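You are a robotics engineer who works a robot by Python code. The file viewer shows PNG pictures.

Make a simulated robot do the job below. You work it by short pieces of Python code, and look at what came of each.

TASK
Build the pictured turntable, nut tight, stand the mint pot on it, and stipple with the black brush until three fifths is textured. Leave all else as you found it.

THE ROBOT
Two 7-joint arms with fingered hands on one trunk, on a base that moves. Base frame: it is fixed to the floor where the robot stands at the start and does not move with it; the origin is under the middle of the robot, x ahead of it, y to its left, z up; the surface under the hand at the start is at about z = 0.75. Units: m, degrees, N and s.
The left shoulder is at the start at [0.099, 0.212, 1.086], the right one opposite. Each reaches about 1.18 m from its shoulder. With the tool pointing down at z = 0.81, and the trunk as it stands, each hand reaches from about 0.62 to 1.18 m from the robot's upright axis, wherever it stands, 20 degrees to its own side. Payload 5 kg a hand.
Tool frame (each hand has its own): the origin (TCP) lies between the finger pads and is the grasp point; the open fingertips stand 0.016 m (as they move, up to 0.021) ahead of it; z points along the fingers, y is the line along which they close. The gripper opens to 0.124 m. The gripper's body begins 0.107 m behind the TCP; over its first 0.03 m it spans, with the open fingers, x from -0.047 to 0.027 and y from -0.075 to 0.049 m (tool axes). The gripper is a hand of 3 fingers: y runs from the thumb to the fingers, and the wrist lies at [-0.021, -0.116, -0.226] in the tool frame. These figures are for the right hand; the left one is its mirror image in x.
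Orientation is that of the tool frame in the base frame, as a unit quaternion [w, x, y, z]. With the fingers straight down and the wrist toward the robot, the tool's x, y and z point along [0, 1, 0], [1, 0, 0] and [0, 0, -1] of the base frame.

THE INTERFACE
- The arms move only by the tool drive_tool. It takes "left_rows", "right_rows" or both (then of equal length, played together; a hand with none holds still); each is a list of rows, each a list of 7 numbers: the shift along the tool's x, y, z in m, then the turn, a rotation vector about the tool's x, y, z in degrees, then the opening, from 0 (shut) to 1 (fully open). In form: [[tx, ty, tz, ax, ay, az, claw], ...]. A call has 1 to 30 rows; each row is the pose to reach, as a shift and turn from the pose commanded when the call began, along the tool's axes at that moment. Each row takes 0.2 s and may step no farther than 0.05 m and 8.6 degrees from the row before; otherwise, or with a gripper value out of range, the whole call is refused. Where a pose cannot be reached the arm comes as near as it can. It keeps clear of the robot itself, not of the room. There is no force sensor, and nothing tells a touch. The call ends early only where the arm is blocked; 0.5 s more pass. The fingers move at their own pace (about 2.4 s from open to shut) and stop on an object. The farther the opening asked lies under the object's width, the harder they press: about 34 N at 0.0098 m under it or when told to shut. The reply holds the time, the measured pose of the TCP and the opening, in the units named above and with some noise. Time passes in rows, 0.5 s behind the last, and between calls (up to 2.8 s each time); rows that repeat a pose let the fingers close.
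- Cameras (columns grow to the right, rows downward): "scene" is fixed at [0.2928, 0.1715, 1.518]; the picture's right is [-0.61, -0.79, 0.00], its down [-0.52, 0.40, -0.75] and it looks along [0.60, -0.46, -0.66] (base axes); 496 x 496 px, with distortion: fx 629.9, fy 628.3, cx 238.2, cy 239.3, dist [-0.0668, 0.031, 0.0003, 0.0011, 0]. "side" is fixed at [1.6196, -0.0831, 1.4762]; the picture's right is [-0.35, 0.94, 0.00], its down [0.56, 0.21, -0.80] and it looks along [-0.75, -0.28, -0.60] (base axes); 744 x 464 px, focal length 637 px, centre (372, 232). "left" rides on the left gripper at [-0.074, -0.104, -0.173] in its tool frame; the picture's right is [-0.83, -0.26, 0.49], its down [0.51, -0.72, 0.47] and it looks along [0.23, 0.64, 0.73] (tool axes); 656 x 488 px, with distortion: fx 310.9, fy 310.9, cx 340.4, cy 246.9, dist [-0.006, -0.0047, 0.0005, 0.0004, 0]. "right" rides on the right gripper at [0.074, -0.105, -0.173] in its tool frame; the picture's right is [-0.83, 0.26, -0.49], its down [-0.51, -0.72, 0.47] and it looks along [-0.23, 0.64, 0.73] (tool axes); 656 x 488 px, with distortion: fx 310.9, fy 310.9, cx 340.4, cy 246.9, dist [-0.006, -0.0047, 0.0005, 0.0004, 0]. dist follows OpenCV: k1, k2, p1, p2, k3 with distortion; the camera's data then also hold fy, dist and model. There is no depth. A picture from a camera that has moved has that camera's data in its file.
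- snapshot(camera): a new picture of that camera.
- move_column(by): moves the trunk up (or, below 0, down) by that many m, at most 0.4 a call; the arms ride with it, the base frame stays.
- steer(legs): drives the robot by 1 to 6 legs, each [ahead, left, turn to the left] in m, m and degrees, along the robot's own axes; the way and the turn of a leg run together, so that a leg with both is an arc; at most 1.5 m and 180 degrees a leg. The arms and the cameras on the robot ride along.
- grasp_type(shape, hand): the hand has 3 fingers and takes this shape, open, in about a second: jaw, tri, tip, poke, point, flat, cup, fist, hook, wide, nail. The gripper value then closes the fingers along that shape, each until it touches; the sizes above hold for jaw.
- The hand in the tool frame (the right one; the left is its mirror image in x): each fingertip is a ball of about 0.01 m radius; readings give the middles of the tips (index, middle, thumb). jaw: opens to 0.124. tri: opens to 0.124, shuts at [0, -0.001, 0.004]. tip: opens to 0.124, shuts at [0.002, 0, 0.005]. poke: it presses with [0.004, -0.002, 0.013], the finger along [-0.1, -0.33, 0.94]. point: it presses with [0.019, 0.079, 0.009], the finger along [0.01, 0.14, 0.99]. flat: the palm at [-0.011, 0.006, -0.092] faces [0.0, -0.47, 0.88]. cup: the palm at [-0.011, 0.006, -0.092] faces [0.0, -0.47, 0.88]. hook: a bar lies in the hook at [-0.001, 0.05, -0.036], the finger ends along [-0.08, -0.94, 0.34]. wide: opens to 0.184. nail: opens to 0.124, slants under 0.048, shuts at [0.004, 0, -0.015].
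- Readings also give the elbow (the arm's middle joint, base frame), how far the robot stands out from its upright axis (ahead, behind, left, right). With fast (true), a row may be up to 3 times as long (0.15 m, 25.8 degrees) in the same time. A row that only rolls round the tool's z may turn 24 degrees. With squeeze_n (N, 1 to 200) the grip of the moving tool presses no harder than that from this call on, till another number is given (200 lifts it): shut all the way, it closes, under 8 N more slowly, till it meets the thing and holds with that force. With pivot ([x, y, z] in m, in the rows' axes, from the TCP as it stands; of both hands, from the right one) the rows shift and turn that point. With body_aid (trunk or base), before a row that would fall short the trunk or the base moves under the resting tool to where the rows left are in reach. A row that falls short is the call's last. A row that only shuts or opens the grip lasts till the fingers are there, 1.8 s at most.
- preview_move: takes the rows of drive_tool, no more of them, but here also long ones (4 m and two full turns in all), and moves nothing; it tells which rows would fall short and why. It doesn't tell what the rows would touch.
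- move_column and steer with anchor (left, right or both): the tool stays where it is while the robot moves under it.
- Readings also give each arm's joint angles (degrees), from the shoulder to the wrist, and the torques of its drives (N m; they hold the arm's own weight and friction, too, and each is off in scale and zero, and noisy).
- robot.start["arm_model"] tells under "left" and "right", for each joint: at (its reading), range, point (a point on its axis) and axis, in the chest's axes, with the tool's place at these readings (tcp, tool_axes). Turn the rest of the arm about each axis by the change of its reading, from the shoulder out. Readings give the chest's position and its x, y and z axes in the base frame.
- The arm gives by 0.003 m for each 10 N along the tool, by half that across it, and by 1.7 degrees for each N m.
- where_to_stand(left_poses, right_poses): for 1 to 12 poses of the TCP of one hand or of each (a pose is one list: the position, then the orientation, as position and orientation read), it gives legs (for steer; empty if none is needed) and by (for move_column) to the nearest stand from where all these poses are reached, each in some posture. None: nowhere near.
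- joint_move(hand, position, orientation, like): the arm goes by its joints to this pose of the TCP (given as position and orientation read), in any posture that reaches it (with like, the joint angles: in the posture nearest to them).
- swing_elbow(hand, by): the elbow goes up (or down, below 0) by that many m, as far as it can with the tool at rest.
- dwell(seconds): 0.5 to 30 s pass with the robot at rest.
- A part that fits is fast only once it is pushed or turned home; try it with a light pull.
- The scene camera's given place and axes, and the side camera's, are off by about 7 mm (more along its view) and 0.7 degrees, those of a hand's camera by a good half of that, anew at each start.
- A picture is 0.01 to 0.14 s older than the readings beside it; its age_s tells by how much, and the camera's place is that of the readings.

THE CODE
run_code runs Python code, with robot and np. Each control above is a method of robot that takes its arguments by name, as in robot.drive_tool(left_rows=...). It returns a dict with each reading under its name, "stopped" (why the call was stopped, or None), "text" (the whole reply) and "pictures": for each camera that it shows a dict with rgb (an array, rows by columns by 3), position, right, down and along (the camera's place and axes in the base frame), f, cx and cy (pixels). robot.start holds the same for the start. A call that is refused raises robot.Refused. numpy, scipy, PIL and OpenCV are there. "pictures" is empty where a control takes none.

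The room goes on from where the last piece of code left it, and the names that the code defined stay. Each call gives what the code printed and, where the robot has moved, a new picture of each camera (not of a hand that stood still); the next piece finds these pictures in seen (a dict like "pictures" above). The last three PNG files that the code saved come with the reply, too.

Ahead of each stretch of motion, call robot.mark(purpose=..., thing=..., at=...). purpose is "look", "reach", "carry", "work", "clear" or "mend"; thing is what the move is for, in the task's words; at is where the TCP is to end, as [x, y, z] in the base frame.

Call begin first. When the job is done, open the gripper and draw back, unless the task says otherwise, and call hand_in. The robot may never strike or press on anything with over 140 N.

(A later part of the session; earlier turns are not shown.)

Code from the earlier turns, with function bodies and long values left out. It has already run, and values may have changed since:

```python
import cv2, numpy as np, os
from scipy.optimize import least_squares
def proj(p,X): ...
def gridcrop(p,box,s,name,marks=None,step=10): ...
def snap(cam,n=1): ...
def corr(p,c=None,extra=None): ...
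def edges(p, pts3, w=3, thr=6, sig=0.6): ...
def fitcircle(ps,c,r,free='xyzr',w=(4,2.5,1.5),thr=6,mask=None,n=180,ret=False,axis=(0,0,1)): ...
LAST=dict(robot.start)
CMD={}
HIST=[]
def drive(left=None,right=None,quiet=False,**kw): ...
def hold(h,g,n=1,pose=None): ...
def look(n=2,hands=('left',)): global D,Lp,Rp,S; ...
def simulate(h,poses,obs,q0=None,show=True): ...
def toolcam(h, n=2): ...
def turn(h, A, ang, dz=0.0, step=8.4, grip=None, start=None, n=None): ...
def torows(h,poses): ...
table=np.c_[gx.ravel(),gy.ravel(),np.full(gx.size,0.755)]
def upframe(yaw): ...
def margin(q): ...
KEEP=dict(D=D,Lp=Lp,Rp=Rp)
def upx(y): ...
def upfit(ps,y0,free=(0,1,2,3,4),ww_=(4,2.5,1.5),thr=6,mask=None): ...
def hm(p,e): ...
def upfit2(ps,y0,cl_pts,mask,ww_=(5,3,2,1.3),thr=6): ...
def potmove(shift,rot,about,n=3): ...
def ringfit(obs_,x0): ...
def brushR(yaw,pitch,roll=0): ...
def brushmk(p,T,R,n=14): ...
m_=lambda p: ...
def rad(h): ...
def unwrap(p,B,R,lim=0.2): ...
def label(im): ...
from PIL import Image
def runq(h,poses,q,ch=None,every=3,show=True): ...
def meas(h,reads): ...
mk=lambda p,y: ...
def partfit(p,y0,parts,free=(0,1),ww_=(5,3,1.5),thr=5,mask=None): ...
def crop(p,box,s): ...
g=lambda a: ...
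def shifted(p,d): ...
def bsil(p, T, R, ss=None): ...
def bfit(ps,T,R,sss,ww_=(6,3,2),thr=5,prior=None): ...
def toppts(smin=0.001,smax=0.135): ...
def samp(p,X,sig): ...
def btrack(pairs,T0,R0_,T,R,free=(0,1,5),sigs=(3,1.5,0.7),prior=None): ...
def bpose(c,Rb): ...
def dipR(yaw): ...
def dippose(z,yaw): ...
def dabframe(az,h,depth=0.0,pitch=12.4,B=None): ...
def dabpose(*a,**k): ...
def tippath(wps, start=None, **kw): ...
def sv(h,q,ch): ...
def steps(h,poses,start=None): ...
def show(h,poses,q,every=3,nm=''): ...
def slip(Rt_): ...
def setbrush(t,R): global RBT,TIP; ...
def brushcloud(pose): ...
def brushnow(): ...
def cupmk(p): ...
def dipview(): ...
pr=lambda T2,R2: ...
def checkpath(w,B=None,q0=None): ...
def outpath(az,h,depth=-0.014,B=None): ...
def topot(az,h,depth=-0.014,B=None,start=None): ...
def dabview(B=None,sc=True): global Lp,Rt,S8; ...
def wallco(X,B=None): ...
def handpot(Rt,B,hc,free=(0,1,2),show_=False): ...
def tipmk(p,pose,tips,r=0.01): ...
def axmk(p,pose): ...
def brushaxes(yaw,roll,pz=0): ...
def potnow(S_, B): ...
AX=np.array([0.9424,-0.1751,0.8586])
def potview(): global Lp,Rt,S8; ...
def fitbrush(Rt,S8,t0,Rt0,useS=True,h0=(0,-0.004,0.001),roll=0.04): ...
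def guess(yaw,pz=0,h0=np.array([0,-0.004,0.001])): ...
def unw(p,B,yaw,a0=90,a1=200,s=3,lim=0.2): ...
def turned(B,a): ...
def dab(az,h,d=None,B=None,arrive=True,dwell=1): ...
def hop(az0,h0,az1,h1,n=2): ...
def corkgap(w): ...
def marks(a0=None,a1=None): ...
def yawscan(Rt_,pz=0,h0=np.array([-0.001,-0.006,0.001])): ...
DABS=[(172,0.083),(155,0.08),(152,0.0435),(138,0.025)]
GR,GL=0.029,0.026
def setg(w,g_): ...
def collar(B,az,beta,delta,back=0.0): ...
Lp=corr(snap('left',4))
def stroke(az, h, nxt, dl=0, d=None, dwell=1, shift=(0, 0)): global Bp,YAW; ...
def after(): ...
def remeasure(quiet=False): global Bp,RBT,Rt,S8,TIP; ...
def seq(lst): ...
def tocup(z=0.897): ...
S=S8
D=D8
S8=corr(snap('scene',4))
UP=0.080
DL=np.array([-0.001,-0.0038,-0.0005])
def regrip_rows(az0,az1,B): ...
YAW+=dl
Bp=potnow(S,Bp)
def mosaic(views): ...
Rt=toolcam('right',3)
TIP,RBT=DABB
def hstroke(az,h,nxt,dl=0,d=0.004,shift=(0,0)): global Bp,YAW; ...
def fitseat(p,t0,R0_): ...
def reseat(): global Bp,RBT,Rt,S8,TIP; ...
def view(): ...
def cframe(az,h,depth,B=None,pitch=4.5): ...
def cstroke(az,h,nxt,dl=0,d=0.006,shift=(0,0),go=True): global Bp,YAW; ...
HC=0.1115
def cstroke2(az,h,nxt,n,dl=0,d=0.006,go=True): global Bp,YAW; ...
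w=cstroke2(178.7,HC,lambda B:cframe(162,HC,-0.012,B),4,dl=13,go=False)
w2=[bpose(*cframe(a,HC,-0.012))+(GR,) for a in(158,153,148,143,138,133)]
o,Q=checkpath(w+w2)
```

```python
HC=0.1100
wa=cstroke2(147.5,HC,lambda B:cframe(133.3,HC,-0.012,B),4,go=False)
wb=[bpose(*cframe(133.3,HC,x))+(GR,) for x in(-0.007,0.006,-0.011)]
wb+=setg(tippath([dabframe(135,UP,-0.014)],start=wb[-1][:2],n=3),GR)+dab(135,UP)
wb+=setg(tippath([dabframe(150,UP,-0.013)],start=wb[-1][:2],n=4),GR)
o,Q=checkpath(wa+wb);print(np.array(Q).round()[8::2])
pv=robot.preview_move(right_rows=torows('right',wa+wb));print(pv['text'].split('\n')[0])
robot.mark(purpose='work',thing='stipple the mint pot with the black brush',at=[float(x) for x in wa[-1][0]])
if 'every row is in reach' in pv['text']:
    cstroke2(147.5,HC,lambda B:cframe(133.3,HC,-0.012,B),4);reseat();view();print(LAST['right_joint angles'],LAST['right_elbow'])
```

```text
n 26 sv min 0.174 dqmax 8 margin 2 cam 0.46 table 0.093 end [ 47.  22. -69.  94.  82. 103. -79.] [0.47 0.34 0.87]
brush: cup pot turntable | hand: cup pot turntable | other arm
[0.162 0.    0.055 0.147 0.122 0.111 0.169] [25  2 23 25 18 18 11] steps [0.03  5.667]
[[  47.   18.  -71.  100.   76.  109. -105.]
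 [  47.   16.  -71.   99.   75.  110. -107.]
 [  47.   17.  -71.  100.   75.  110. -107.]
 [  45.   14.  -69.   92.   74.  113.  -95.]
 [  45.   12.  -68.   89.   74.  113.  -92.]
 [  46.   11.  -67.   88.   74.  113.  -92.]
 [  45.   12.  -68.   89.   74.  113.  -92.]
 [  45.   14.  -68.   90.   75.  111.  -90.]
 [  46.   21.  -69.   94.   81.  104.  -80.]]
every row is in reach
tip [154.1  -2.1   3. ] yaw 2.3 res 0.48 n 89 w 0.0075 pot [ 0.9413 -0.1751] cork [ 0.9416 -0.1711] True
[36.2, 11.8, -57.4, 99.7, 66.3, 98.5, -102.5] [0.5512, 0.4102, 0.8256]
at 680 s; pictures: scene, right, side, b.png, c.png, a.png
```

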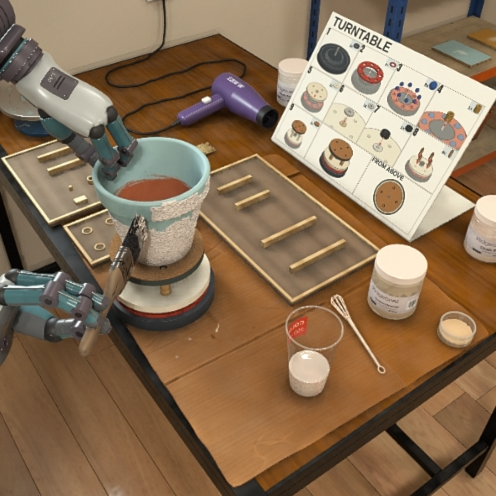

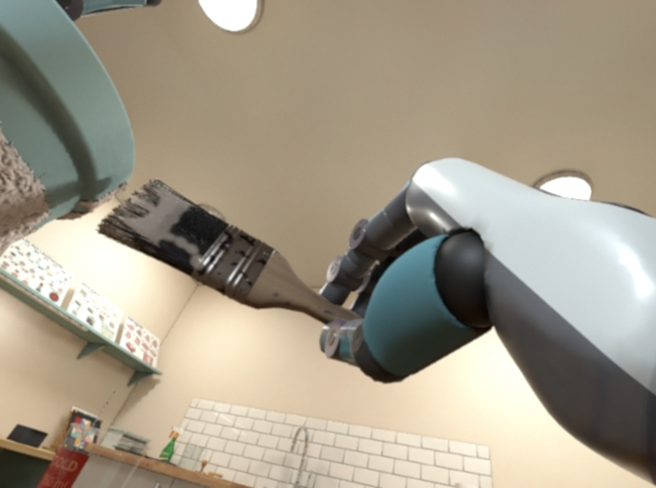

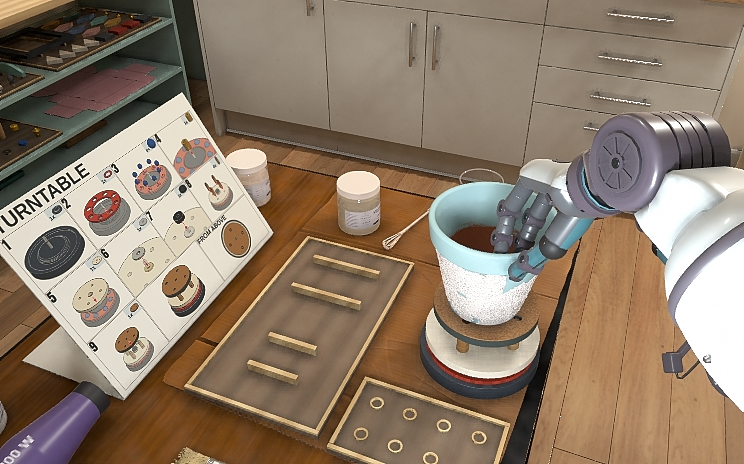

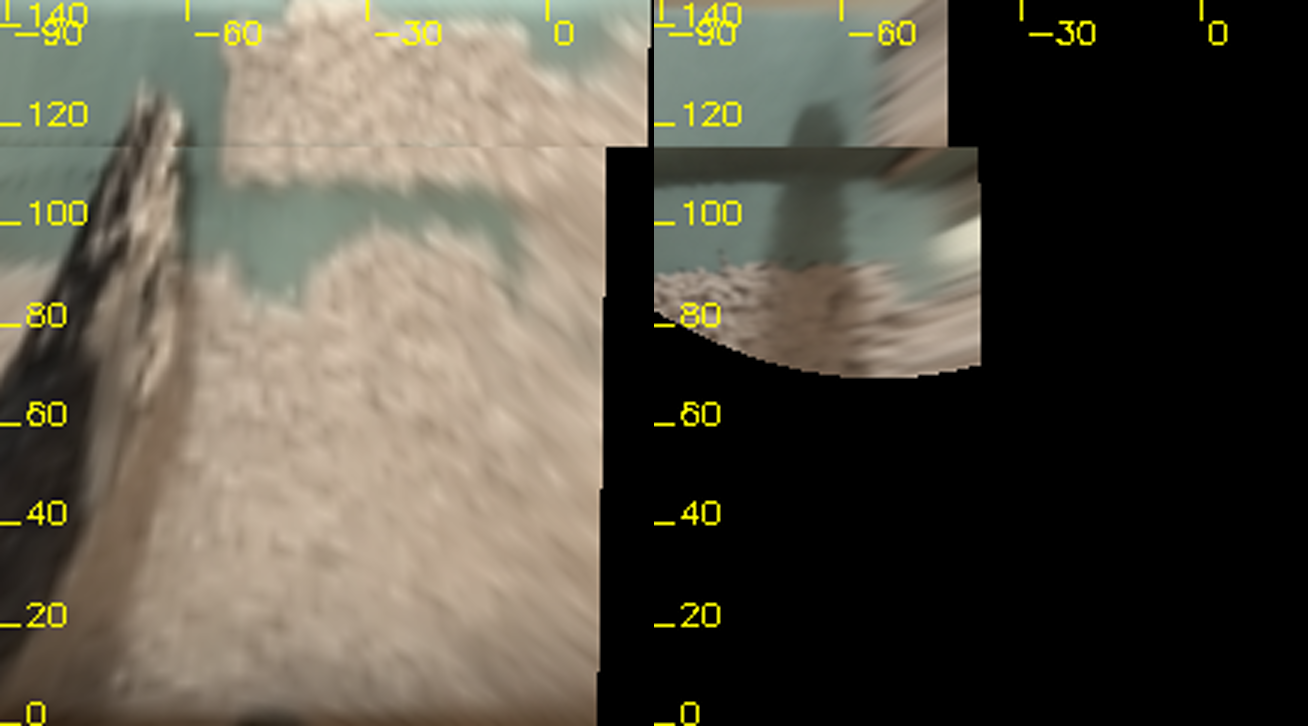

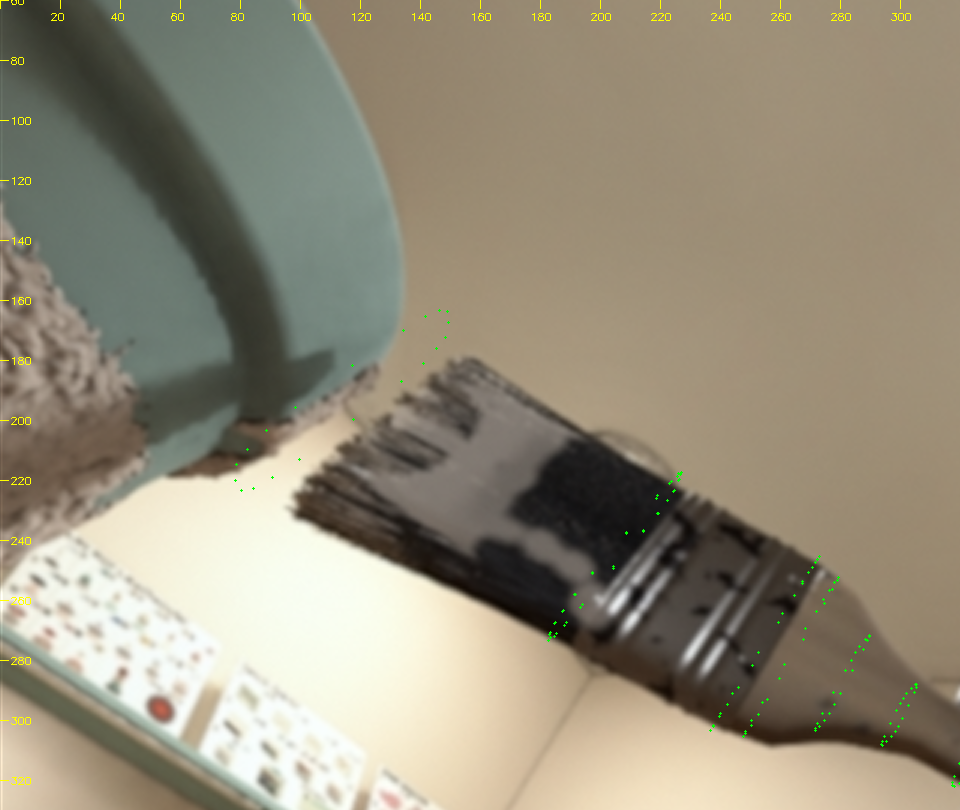

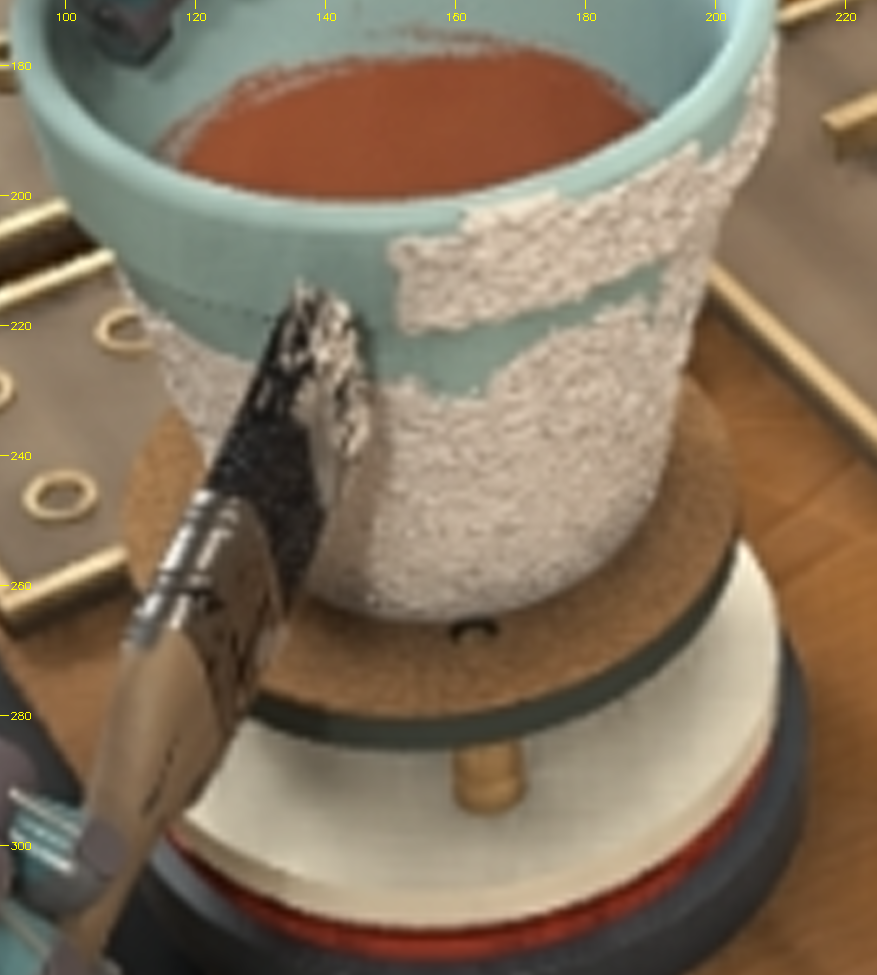

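```python
def fitseat3(ps,sss,t0,R0_,ww_=(7,4,2.5,2)):
    P1,R1=CMD['right'];v=np.array([t0[0],np.degrees(np.arctan2(R0_[1,0],R0_[0,0])),-0.0075,np.degrees(np.arcsin(R0_[2,0])),0.001,2.3])
    def pose(v): R=brushaxes(v[1],v[5],v[3]);return np.array([0,v[2],v[4]])+R[:,0]*v[0],R
    for ww in ww_:
        t,R=pose(v);T,Rw=P1+R1@t,R1@R;Cs=[bsil(p,T,Rw,ss) for p,ss in zip(ps,sss)];E=[[edges(p,c,ww,5) for c in C] for p,C in zip(ps,Cs)];Ls=[[(c-T)@Rw for c in C] for C in Cs]
        def f(v):
            t,R=pose(v);return np.concatenate([((proj(p,P1+R1@t+l@(R1@R).T)-e)*n).sum(1)[ok] for p,Ep,Lq in zip(ps,E,Ls) for l,(e,n,ok) in zip(Lq,Ep)]+[[(v[5]-2.3)*0.3]])
        s=least_squares(f,v,loss='soft_l1',f_scale=0.5,x_scale=[1e-3,0.5,1e-3,0.5,1e-3,1]);v=s.x
    return pose(v)+(v,np.median(np.abs(s.fun)),len(s.fun))
look(6,('left',));P1,R1=CMD['right']
for pz in(0.6,3,5):
    t,R,v,e,n=fitseat3([Rt,S8],[np.linspace(0.026,0.135,60),np.r_[np.linspace(0.03,0.13,40),np.linspace(0.18,0.197,8)]],np.array([0.152,0,0]),brushaxes(2.3,2.3,pz));print(pz,(t*1000).round(1),v.round(4),e.round(2),n)
T,Rw=P1+R1@t,R1@R
gridcrop(S8,(60,200,170,370),6,'a.png',brushmk(S8,T,Rw),step=20)
gridcrop(Rt,(60,140,400,370),3.5,'c.png',brushmk(Rt,T,Rw),step=20)
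gridcrop(Lp,(330,0,560,230),4,'b.png',brushmk(Lp,T,Rw),step=20)
print(np.array(LAST['right_position'])-P1)
```

```text
0.6 [150.1   1.   13.2] [ 0.1509  3.2981 -0.0076  4.9498  0.0002  8.0004] 0.51 189
3 [150.1   1.   13.2] [ 0.1509  3.2964 -0.0076  4.9491  0.0002  7.9999] 0.51 189
5 [150.1   1.   13. ] [ 0.1509  3.2782 -0.0076  4.9085  0.0001  8.0132] 0.52 189
[ 0.     -0.0001 -0.0006]
at 680 s; pictures: a.png, c.png, b.png
```

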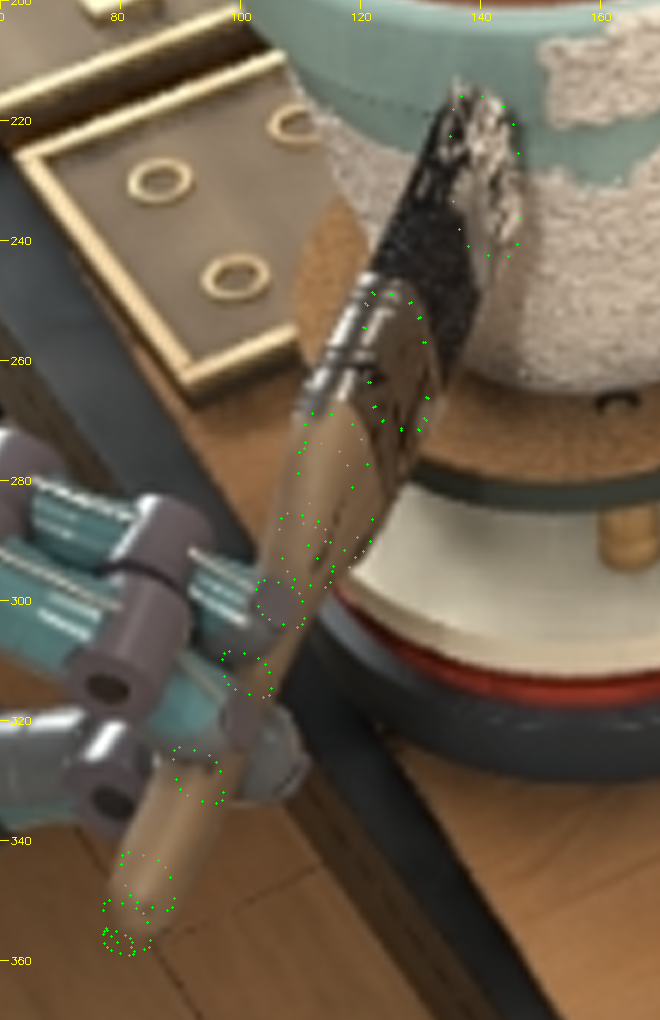

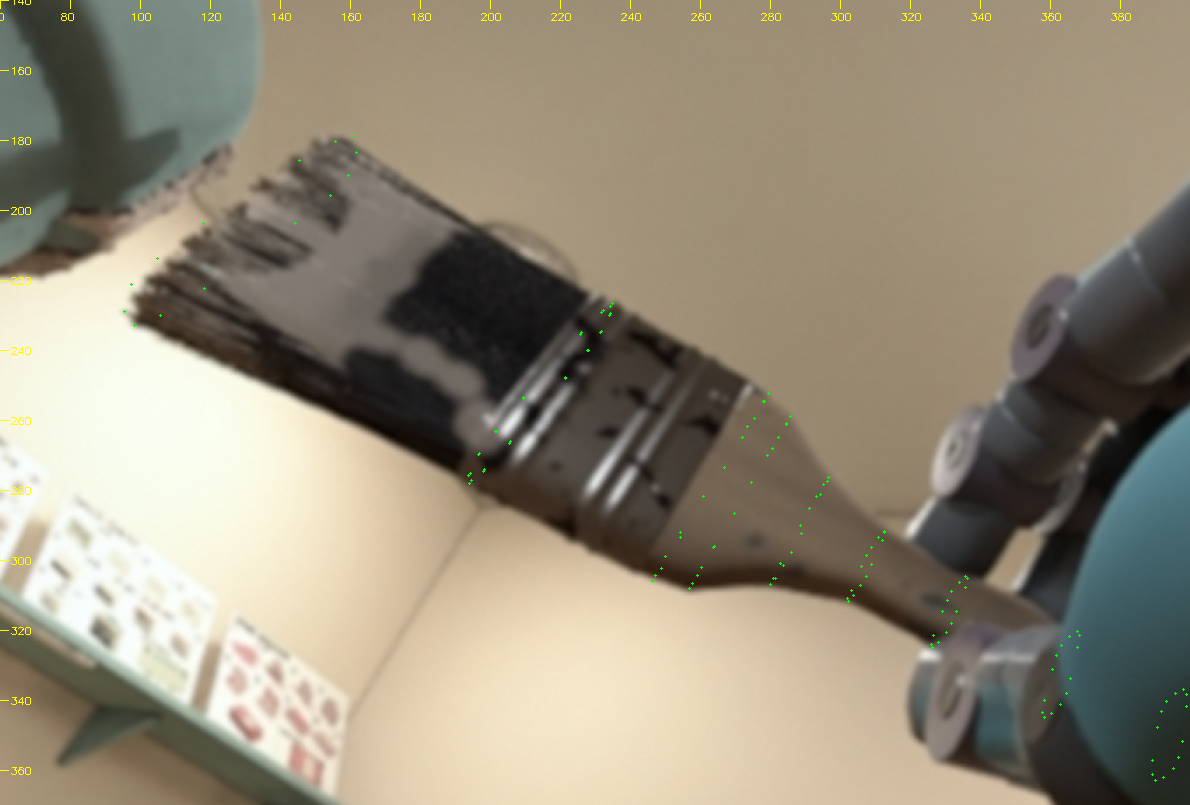

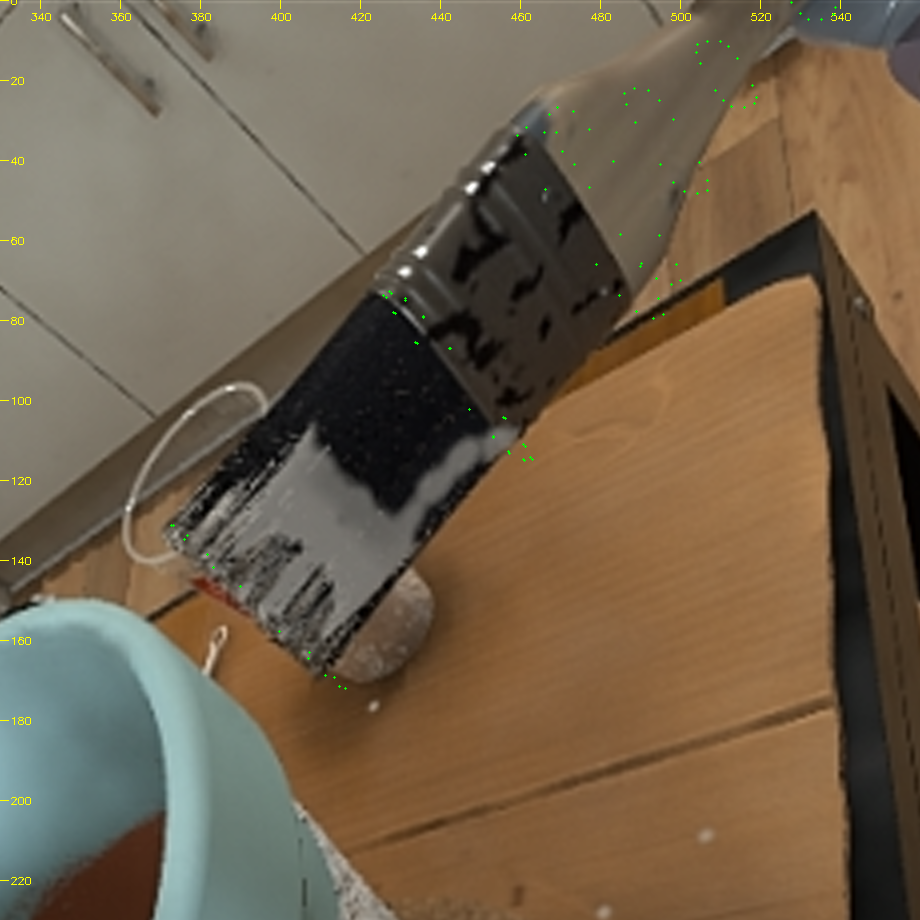

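```python
def reseat():
    global TIP,RBT,Rt,S8,Bp
    Rt=toolcam('right',3);S8=corr(snap('scene',6))
    t,R,v,e,n=fitseat3([Rt,S8],[np.linspace(0.026,0.135,60),np.r_[np.linspace(0.03,0.13,40),np.linspace(0.18,0.197,8)]],TIP-(0.0035,0,0),RBT)
    t=t+(0.0035,-0.001,0);ok=e<0.7 and n>130 and np.linalg.norm(t-TIP)<0.009
    if ok: TIP,RBT=t,R
    Bp=potnow(S8,Bp);print('tip',(t*1000).round(1),v.round(4),'res %.2f n %d'%(e,n),'w',LAST['right_width'],'pot',Bp[:2].round(4),ok);return ok
TIP,RBT=t+(0.0035,-0.001,0),R
w=setg(tippath([cframe(141,HC,-0.010)],n=2,ease=False),GR)+[bpose(*cframe(141,HC,x))+(GR,) for x in(-0.002,0.006,0.006,-0.003,-0.011)]
w+=setg(tippath([dabframe(141,UP,-0.015)],start=w[-1][:2],n=3),GR)
o,Q=checkpath(w)
pv=robot.preview_move(right_rows=torows('right',w));print(pv['text'].split('\n')[0])
if 'every row is in reach' in pv['text']:
    robot.mark(purpose='work',thing='stipple the mint pot with the black brush',at=[float(x) for x in w[-1][0]])
    r=drive(right=w,squeeze_n=30,quiet=True);DABS.append((141-YAW,HC));reseat();view()
```

```text
n 10 sv min 0.168 dqmax 7 margin 14 cam 0.47 table 0.096 end [ 39.  16. -60.  90.  66. 101. -81.] [0.52 0.39 0.84]
brush: cup pot turntable | hand: cup pot turntable | other arm
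[0.19  0.    0.055 0.179 0.126 0.124 0.19 ] [9 3 9 9 3 9 3] steps [0.03  6.488]
every row is in reach
tip [154.1  -9.4   9.3] [ 0.1509 -0.3314 -0.0075  3.5293  0.     10.2719] res 0.42 n 190 w 0.0073 pot [ 0.9413 -0.175 ] False
at 684 s; pictures: scene, right, side, b.png, c.png, a.png
```

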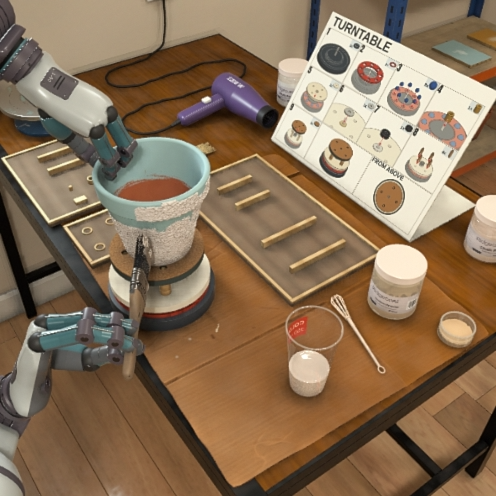

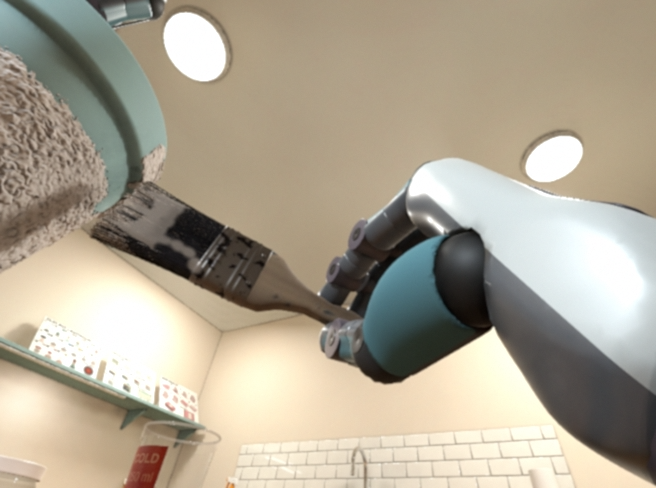

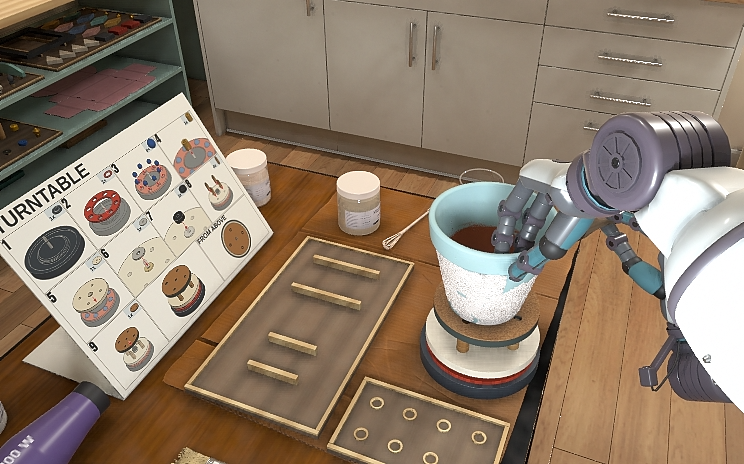

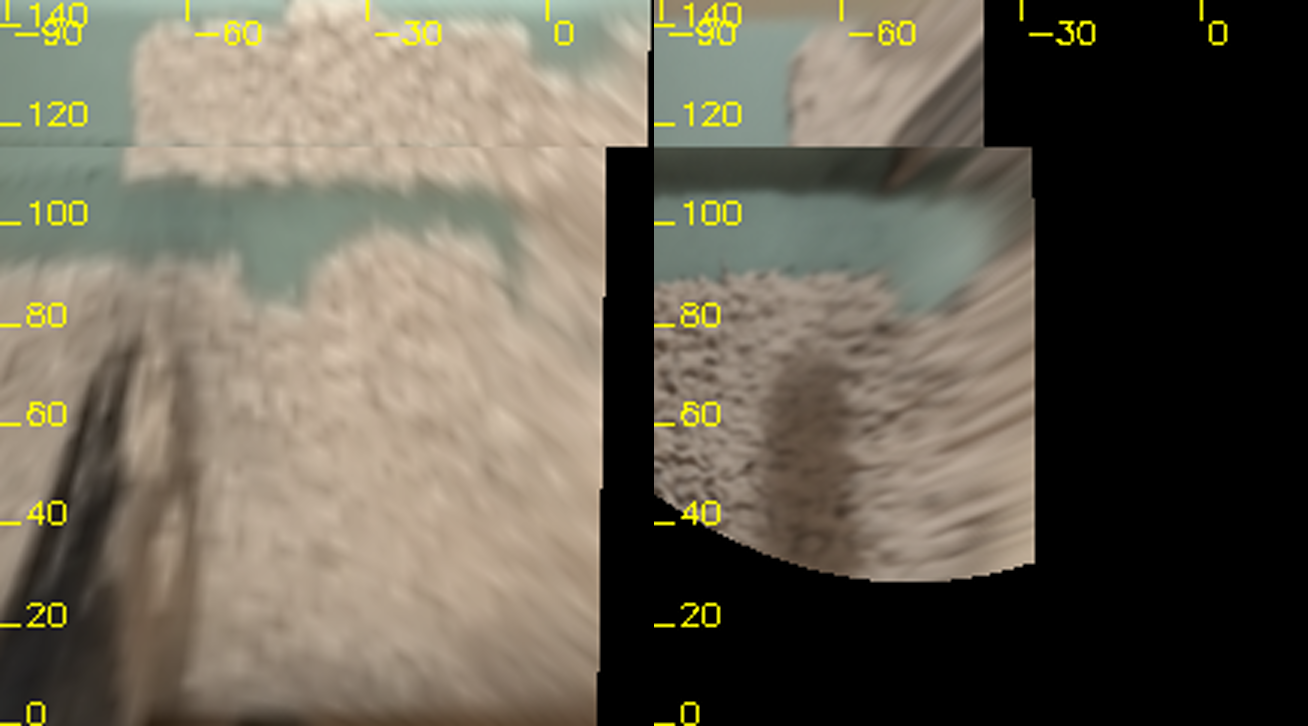

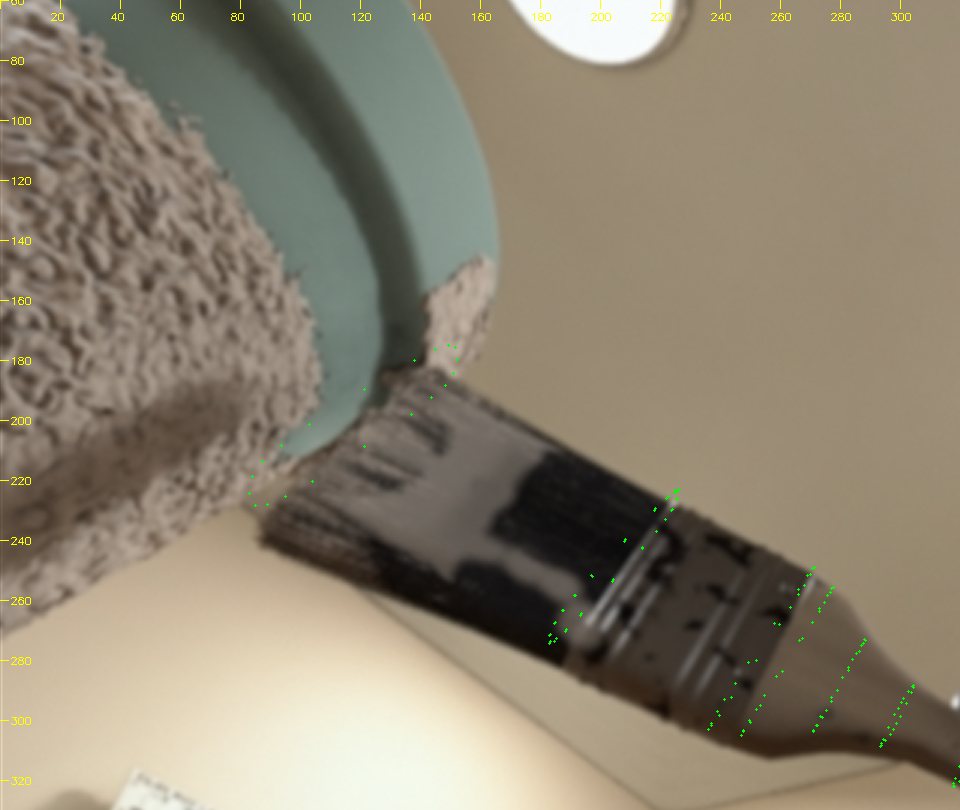

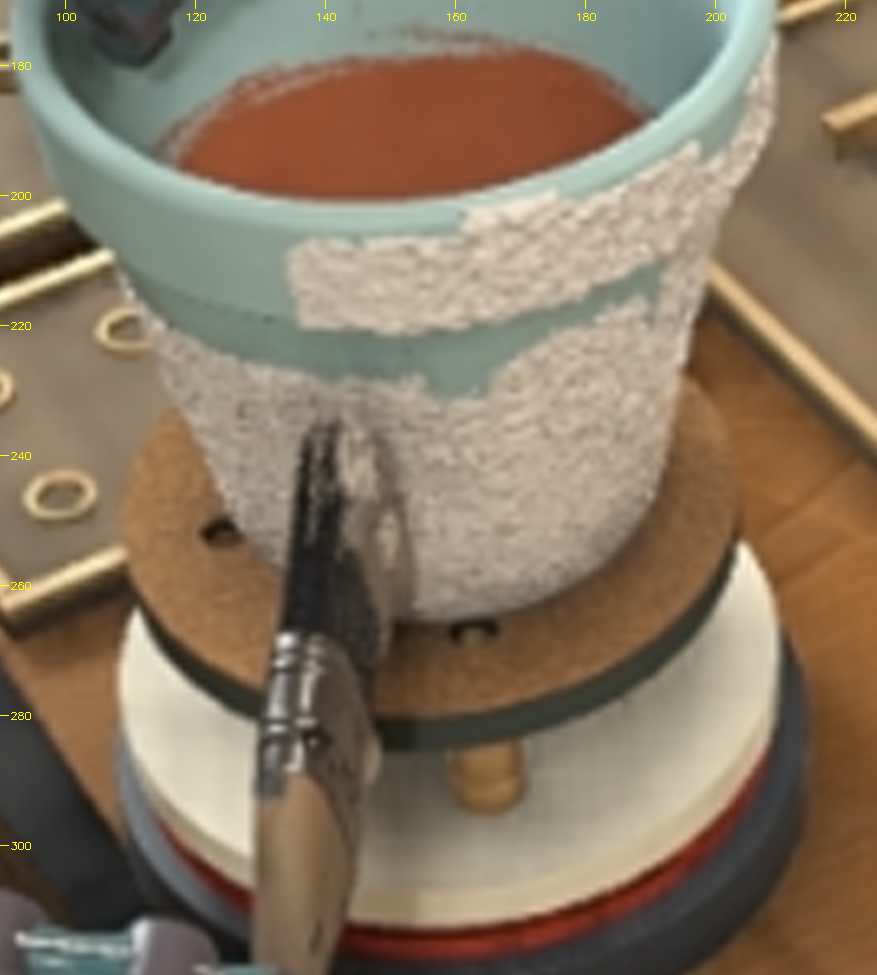

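```python
t,R,v,e,n=fitseat3([Rt,S8],[np.linspace(0.026,0.135,60),np.r_[np.linspace(0.03,0.13,40),np.linspace(0.18,0.197,8)]],np.array([0.151,0,0]),brushaxes(-0.3,8,3.5))
TIP,RBT=t+(0.0035,-0.001,0),R;print(TIP,v)
look(6,('left',));KEEP['S_201'],KEEP['D_201'],KEEP['L_201']=S,D,Lp;B201=Bp.copy()
rows=[(KEEP['D_201'],B201,203),(KEEP['D_201'],B201+DL,203),(KEEP['S_201'],B201,203),(KEEP['L_201'],B201+DL,203)]
Image.fromarray(cv2.resize(np.vstack([label(unwrap(p,B,upframe(y),0.1)[0]) for p,B,y in rows]),None,fx=2.0,fy=1.4)).save('b.png')
gridcrop(D,(420,170,560,340),7,'a.png',None,step=20)
```

```text
[ 0.1541 -0.0094  0.0093] [ 0.1509 -0.3239 -0.0075  3.5417 -0.     10.2678]
at 684 s; pictures: b.png, a.png
```

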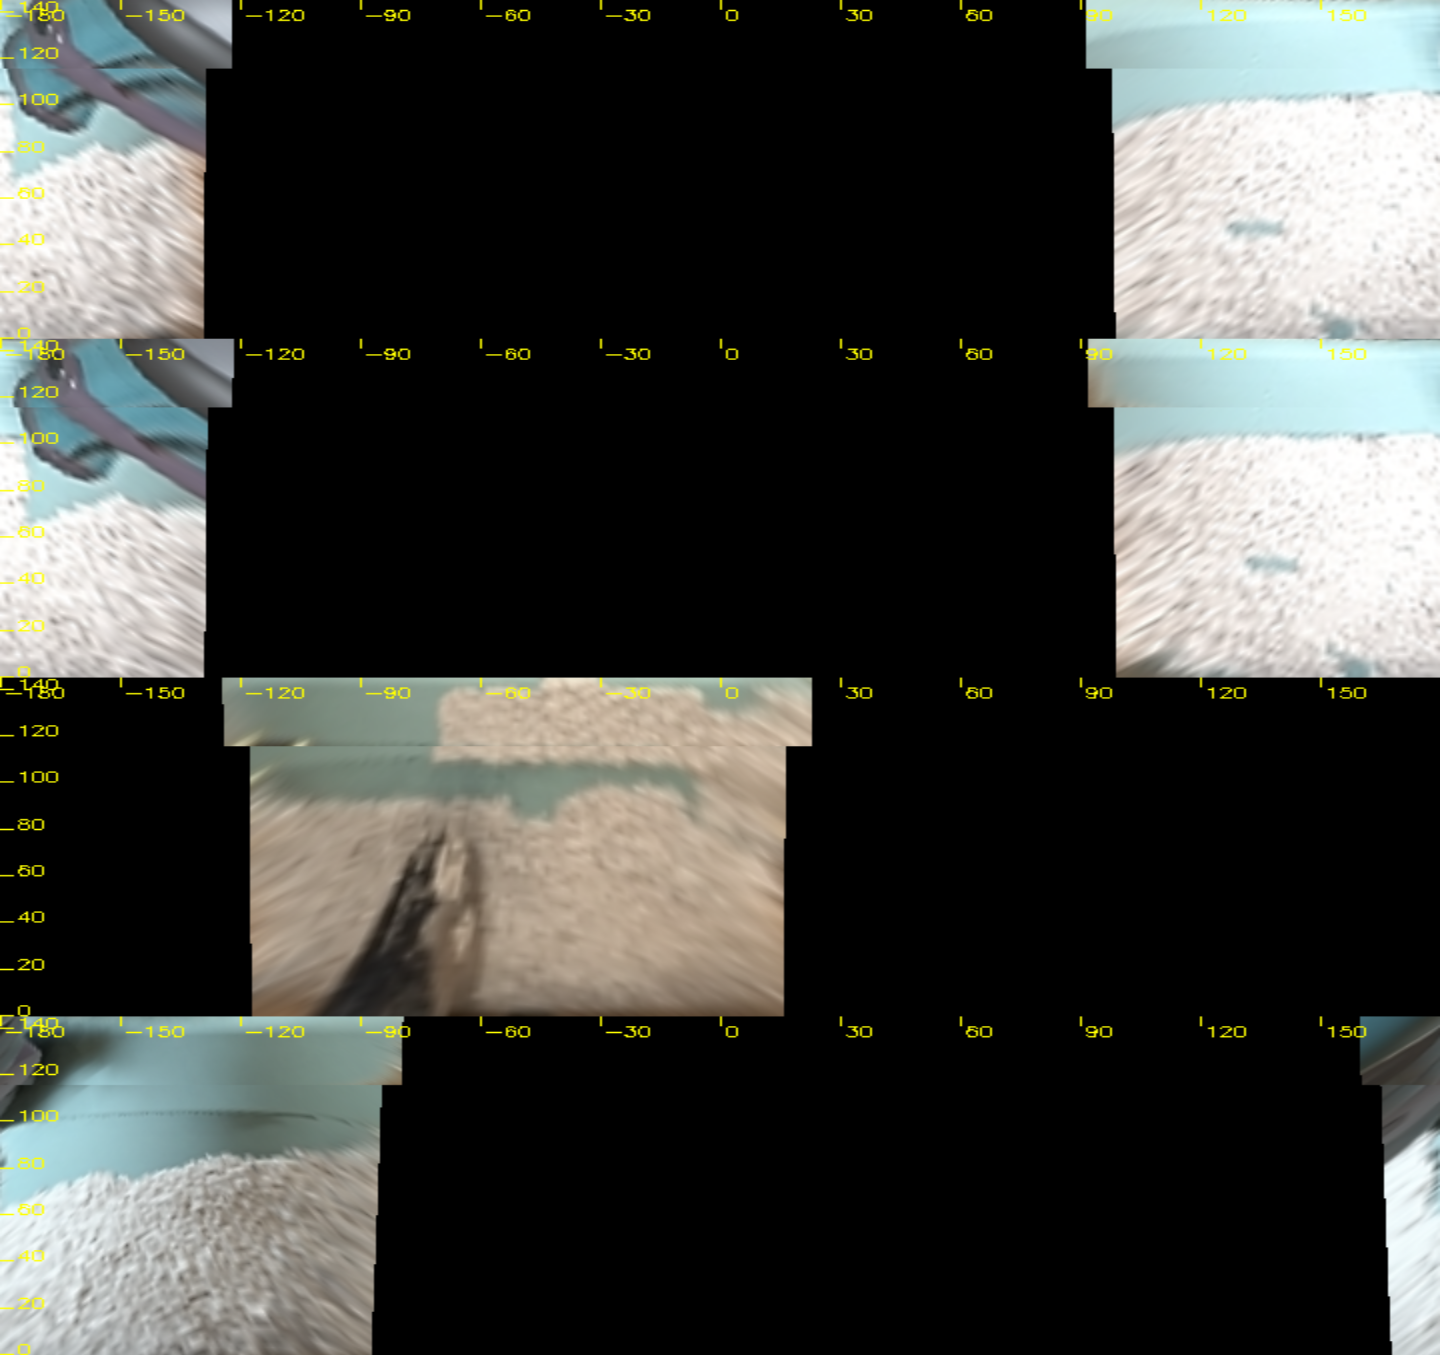

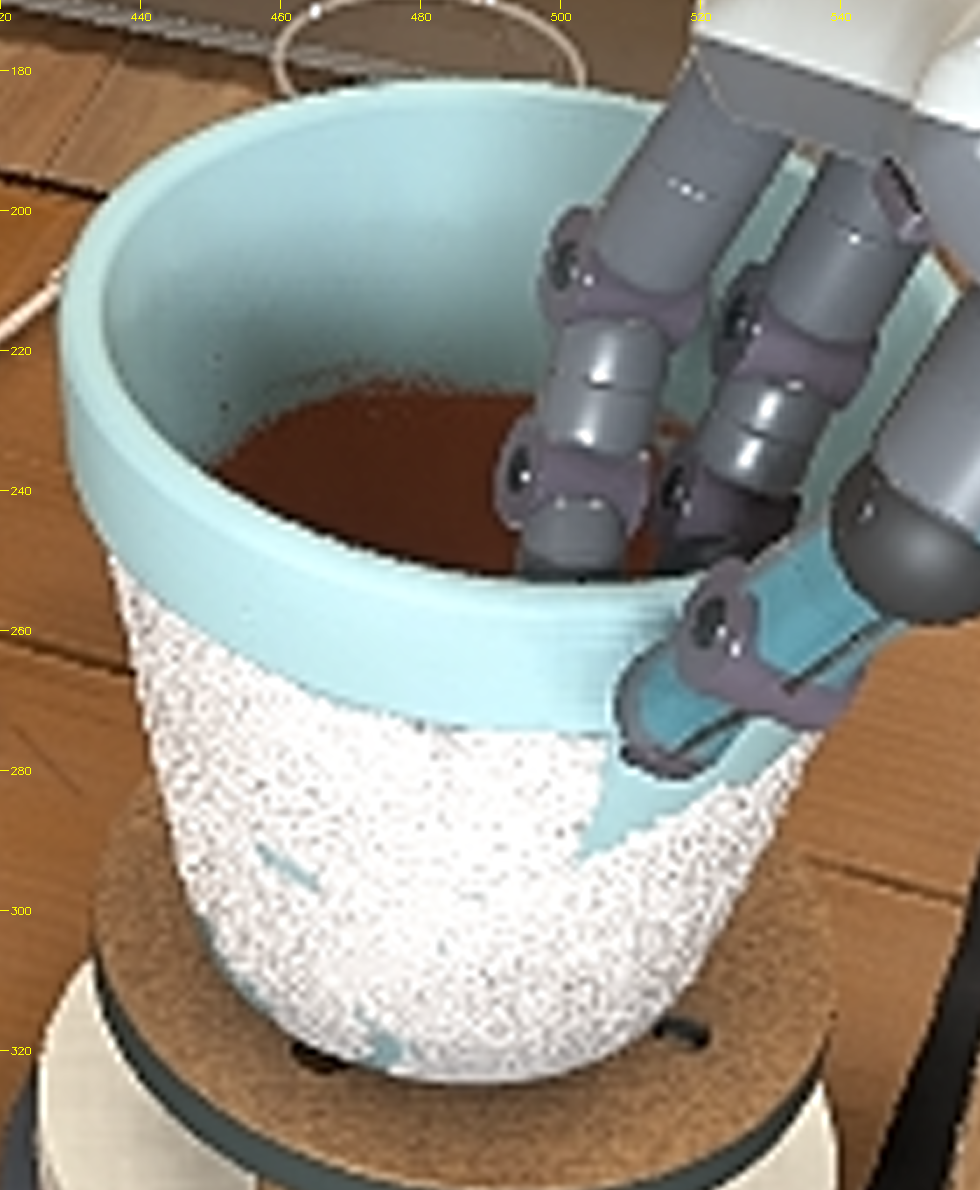

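```python
def cover(dh=0,extra=False):
    ps=np.arange(-178,182,0.5);hs=np.arange(0.25,145,0.5);A,H=np.meshgrid(ps,hs)
    rr=np.interp(hs,[0,108,116,145],[50.5,74.3,81,83.1]);wgt=(rr*np.hypot(1,np.gradient(rr,hs)))[:,None]*np.ones_like(A)
    top=np.interp(ps,[-178,-165,-155,-145,-130,-110,-90,-55,-50,-43,-35,-15,-6,-4,182],[70,76,81,79,85,87,89,91,84,84,95,96,88,107,107])+dh
    bot=np.interp(ps,[24,28,120,130,150,151],[0,9,11,3,3,0])
    C=(H<top[None])&(H>bot[None])
    for a0,a1,h0,h1 in[(127,140,46,51),(16,21,41,62),(6,10,68,78),(150,158,0,11)]: C&=~((A>a0)&(A<a1)&(H>h0)&(H<h1))
    for a0,a1,h1 in[(-68,-3,140),(-3,10,130),(10,25,141)]: C|=(A>a0)&(A<a1)&(H>109)&(H<h1+dh)
    if extra: C|=(A>-68)&(A<-37)&(H>60)&(H<108)
    b=H<108
    return [round(float(x),3) for x in((C*wgt).sum()/wgt.sum(),C.mean(),(C*wgt)[b].sum()/wgt[b].sum())]
print('whole wall by area, by cells, body only');print(cover(),cover(-3),cover(2),cover(0,True))
```

```text
whole wall by area, by cells, body only
[0.649, 0.696, 0.854] [0.621, 0.67, 0.822] [0.669, 0.713, 0.87] [0.662, 0.708, 0.872]
at 684 s; pictures: none, as the robot has not moved
```

```python
keep=CMD['right'];ss2=[np.linspace(0.026,0.135,60),np.r_[np.linspace(0.03,0.13,40),np.linspace(0.18,0.197,8)]]
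for nm,tt in[('88',591.5),('118',624.1),('148',641.2)]:
    c=min([(abs(r['t']-tt),x) for h,x,r in HIST if h=='right'],key=lambda a:a[0])[1];CMD['right']=c
    try:
        t,R,v,e,n=fitseat3([KEEP['R_'+nm],KEEP['S_'+nm]],ss2,np.array([0.155,0,0]),brushaxes(1.5,2.3,0.6));print(nm,(t*1000).round(1),v.round(4),e.round(2),n)
    except Exception as ex: print(nm,ex)
CMD['right']=keep
print(np.array(LAST['right_fingertips']) if 'right_fingertips' in LAST else [k for k in LAST])
P1,R1=CMD['right']
for k in LAST:
    if 'right' in k and 'tip' in k: print(k,((np.array(LAST[k])-np.array(LAST['right_position']))@R1*1000).round(1))
gridcrop(S,(80,280,170,390),9,'a.png',None,step=20)
```

```text
88 [165.  -11.5  21.2] [ 0.1672 -2.5345 -0.0042  8.9657 -0.0049  3.7292] 0.57 86
118 [155.2  -3.3   7. ] [ 0.1553  1.2729 -0.0067  1.9933  0.0016  6.9152] 0.45 197
148 [155.1  -2.    6.3] [ 0.1552  1.5393 -0.0062  1.3888  0.0025  6.5786] 0.42 186
[[ 0.0127  0.0097  0.005 ]
 [-0.0112  0.0114  0.0039]
 [ 0.0004 -0.0173  0.0035]]
right_fingertips [[-763.  -859.2  265.3]
 [-783.6 -859.2  277.6]
 [-758.1 -866.   293.8]]
at 684 s; pictures: a.png
```

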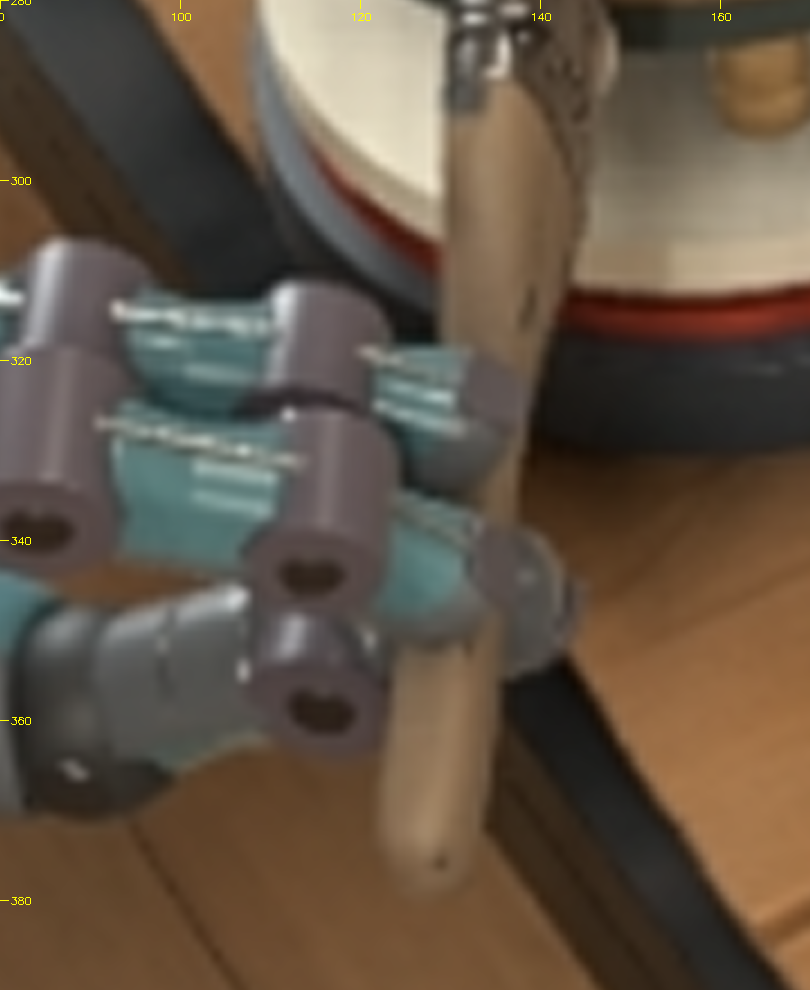

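```python
TIP=np.array([0.154,-0.009,0.007]);RBT=brushaxes(-0.3,6,2.5)
def reseat():
    global TIP,RBT,Rt,S8,Bp,VF
    Rt=toolcam('right',3);S8=corr(snap('scene',6));best=None
    for y_ in(-2,1,4):
        o=fitseat3([Rt,S8],ss2,TIP-(0.0035,0,0),brushaxes(y_,8,np.degrees(np.arcsin(RBT[2,0]))+1))
        if best is None or o[4]/(o[3]+0.3)>best[4]/(best[3]+0.3): best=o
    t,R,v,e,n=best;VF=v;t=t+(0.0035,-0.0005,-0.0025);ok=e<0.7 and n>130 and np.linalg.norm(t-TIP)<0.013
    if ok: TIP,RBT=t,brushaxes(v[1],v[5]-4,v[3]-1)
    Bp=potnow(S8,Bp);print('tip',(t*1000).round(1),v.round(4),'res %.2f n %d'%(e,n),'w',LAST['right_width'],'pot',Bp[:2].round(4),ok);return ok
w=setg(tippath([dabframe(141,UP-0.001,-0.011)],n=1),GR)+setg(dab(141,UP-0.001,arrive=False),GR)
w+=setg(tippath([dabframe(156,UP-0.001,-0.014)],start=w[-1][:2],n=4),GR)
o,Q=checkpath(w)
robot.mark(purpose='work',thing='stipple the mint pot with the black brush',at=[float(x) for x in w[-1][0]])
r=drive(right=w,squeeze_n=30,quiet=True);DABS.append((141-YAW,UP));reseat();view();print(LAST['right_joint angles'])
```

```text
n 10 sv min 0.162 dqmax 5 margin 14 cam 0.47 table 0.087 end [ 40.  21. -58.  92.  74.  92. -66.] [0.47 0.38 0.85]
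brush: cup pot turntable | hand: cup pot turntable | other arm
[0.139 0.002 0.054 0.121 0.125 0.106 0.197] [9 2 7 9 2 2 2] steps [0.023 5.667]
tip [154.7  -2.    8.2] [ 0.1516  2.1214 -0.0071  3.5692  0.0013  9.1874] res 0.46 n 201 w 0.0066 pot [ 0.9414 -0.175 ] True
[37.5, 19.8, -54.0, 92.2, 70.8, 88.8, -65.4]
at 687 s; pictures: scene, right, side, b.png, c.png, a.png
```

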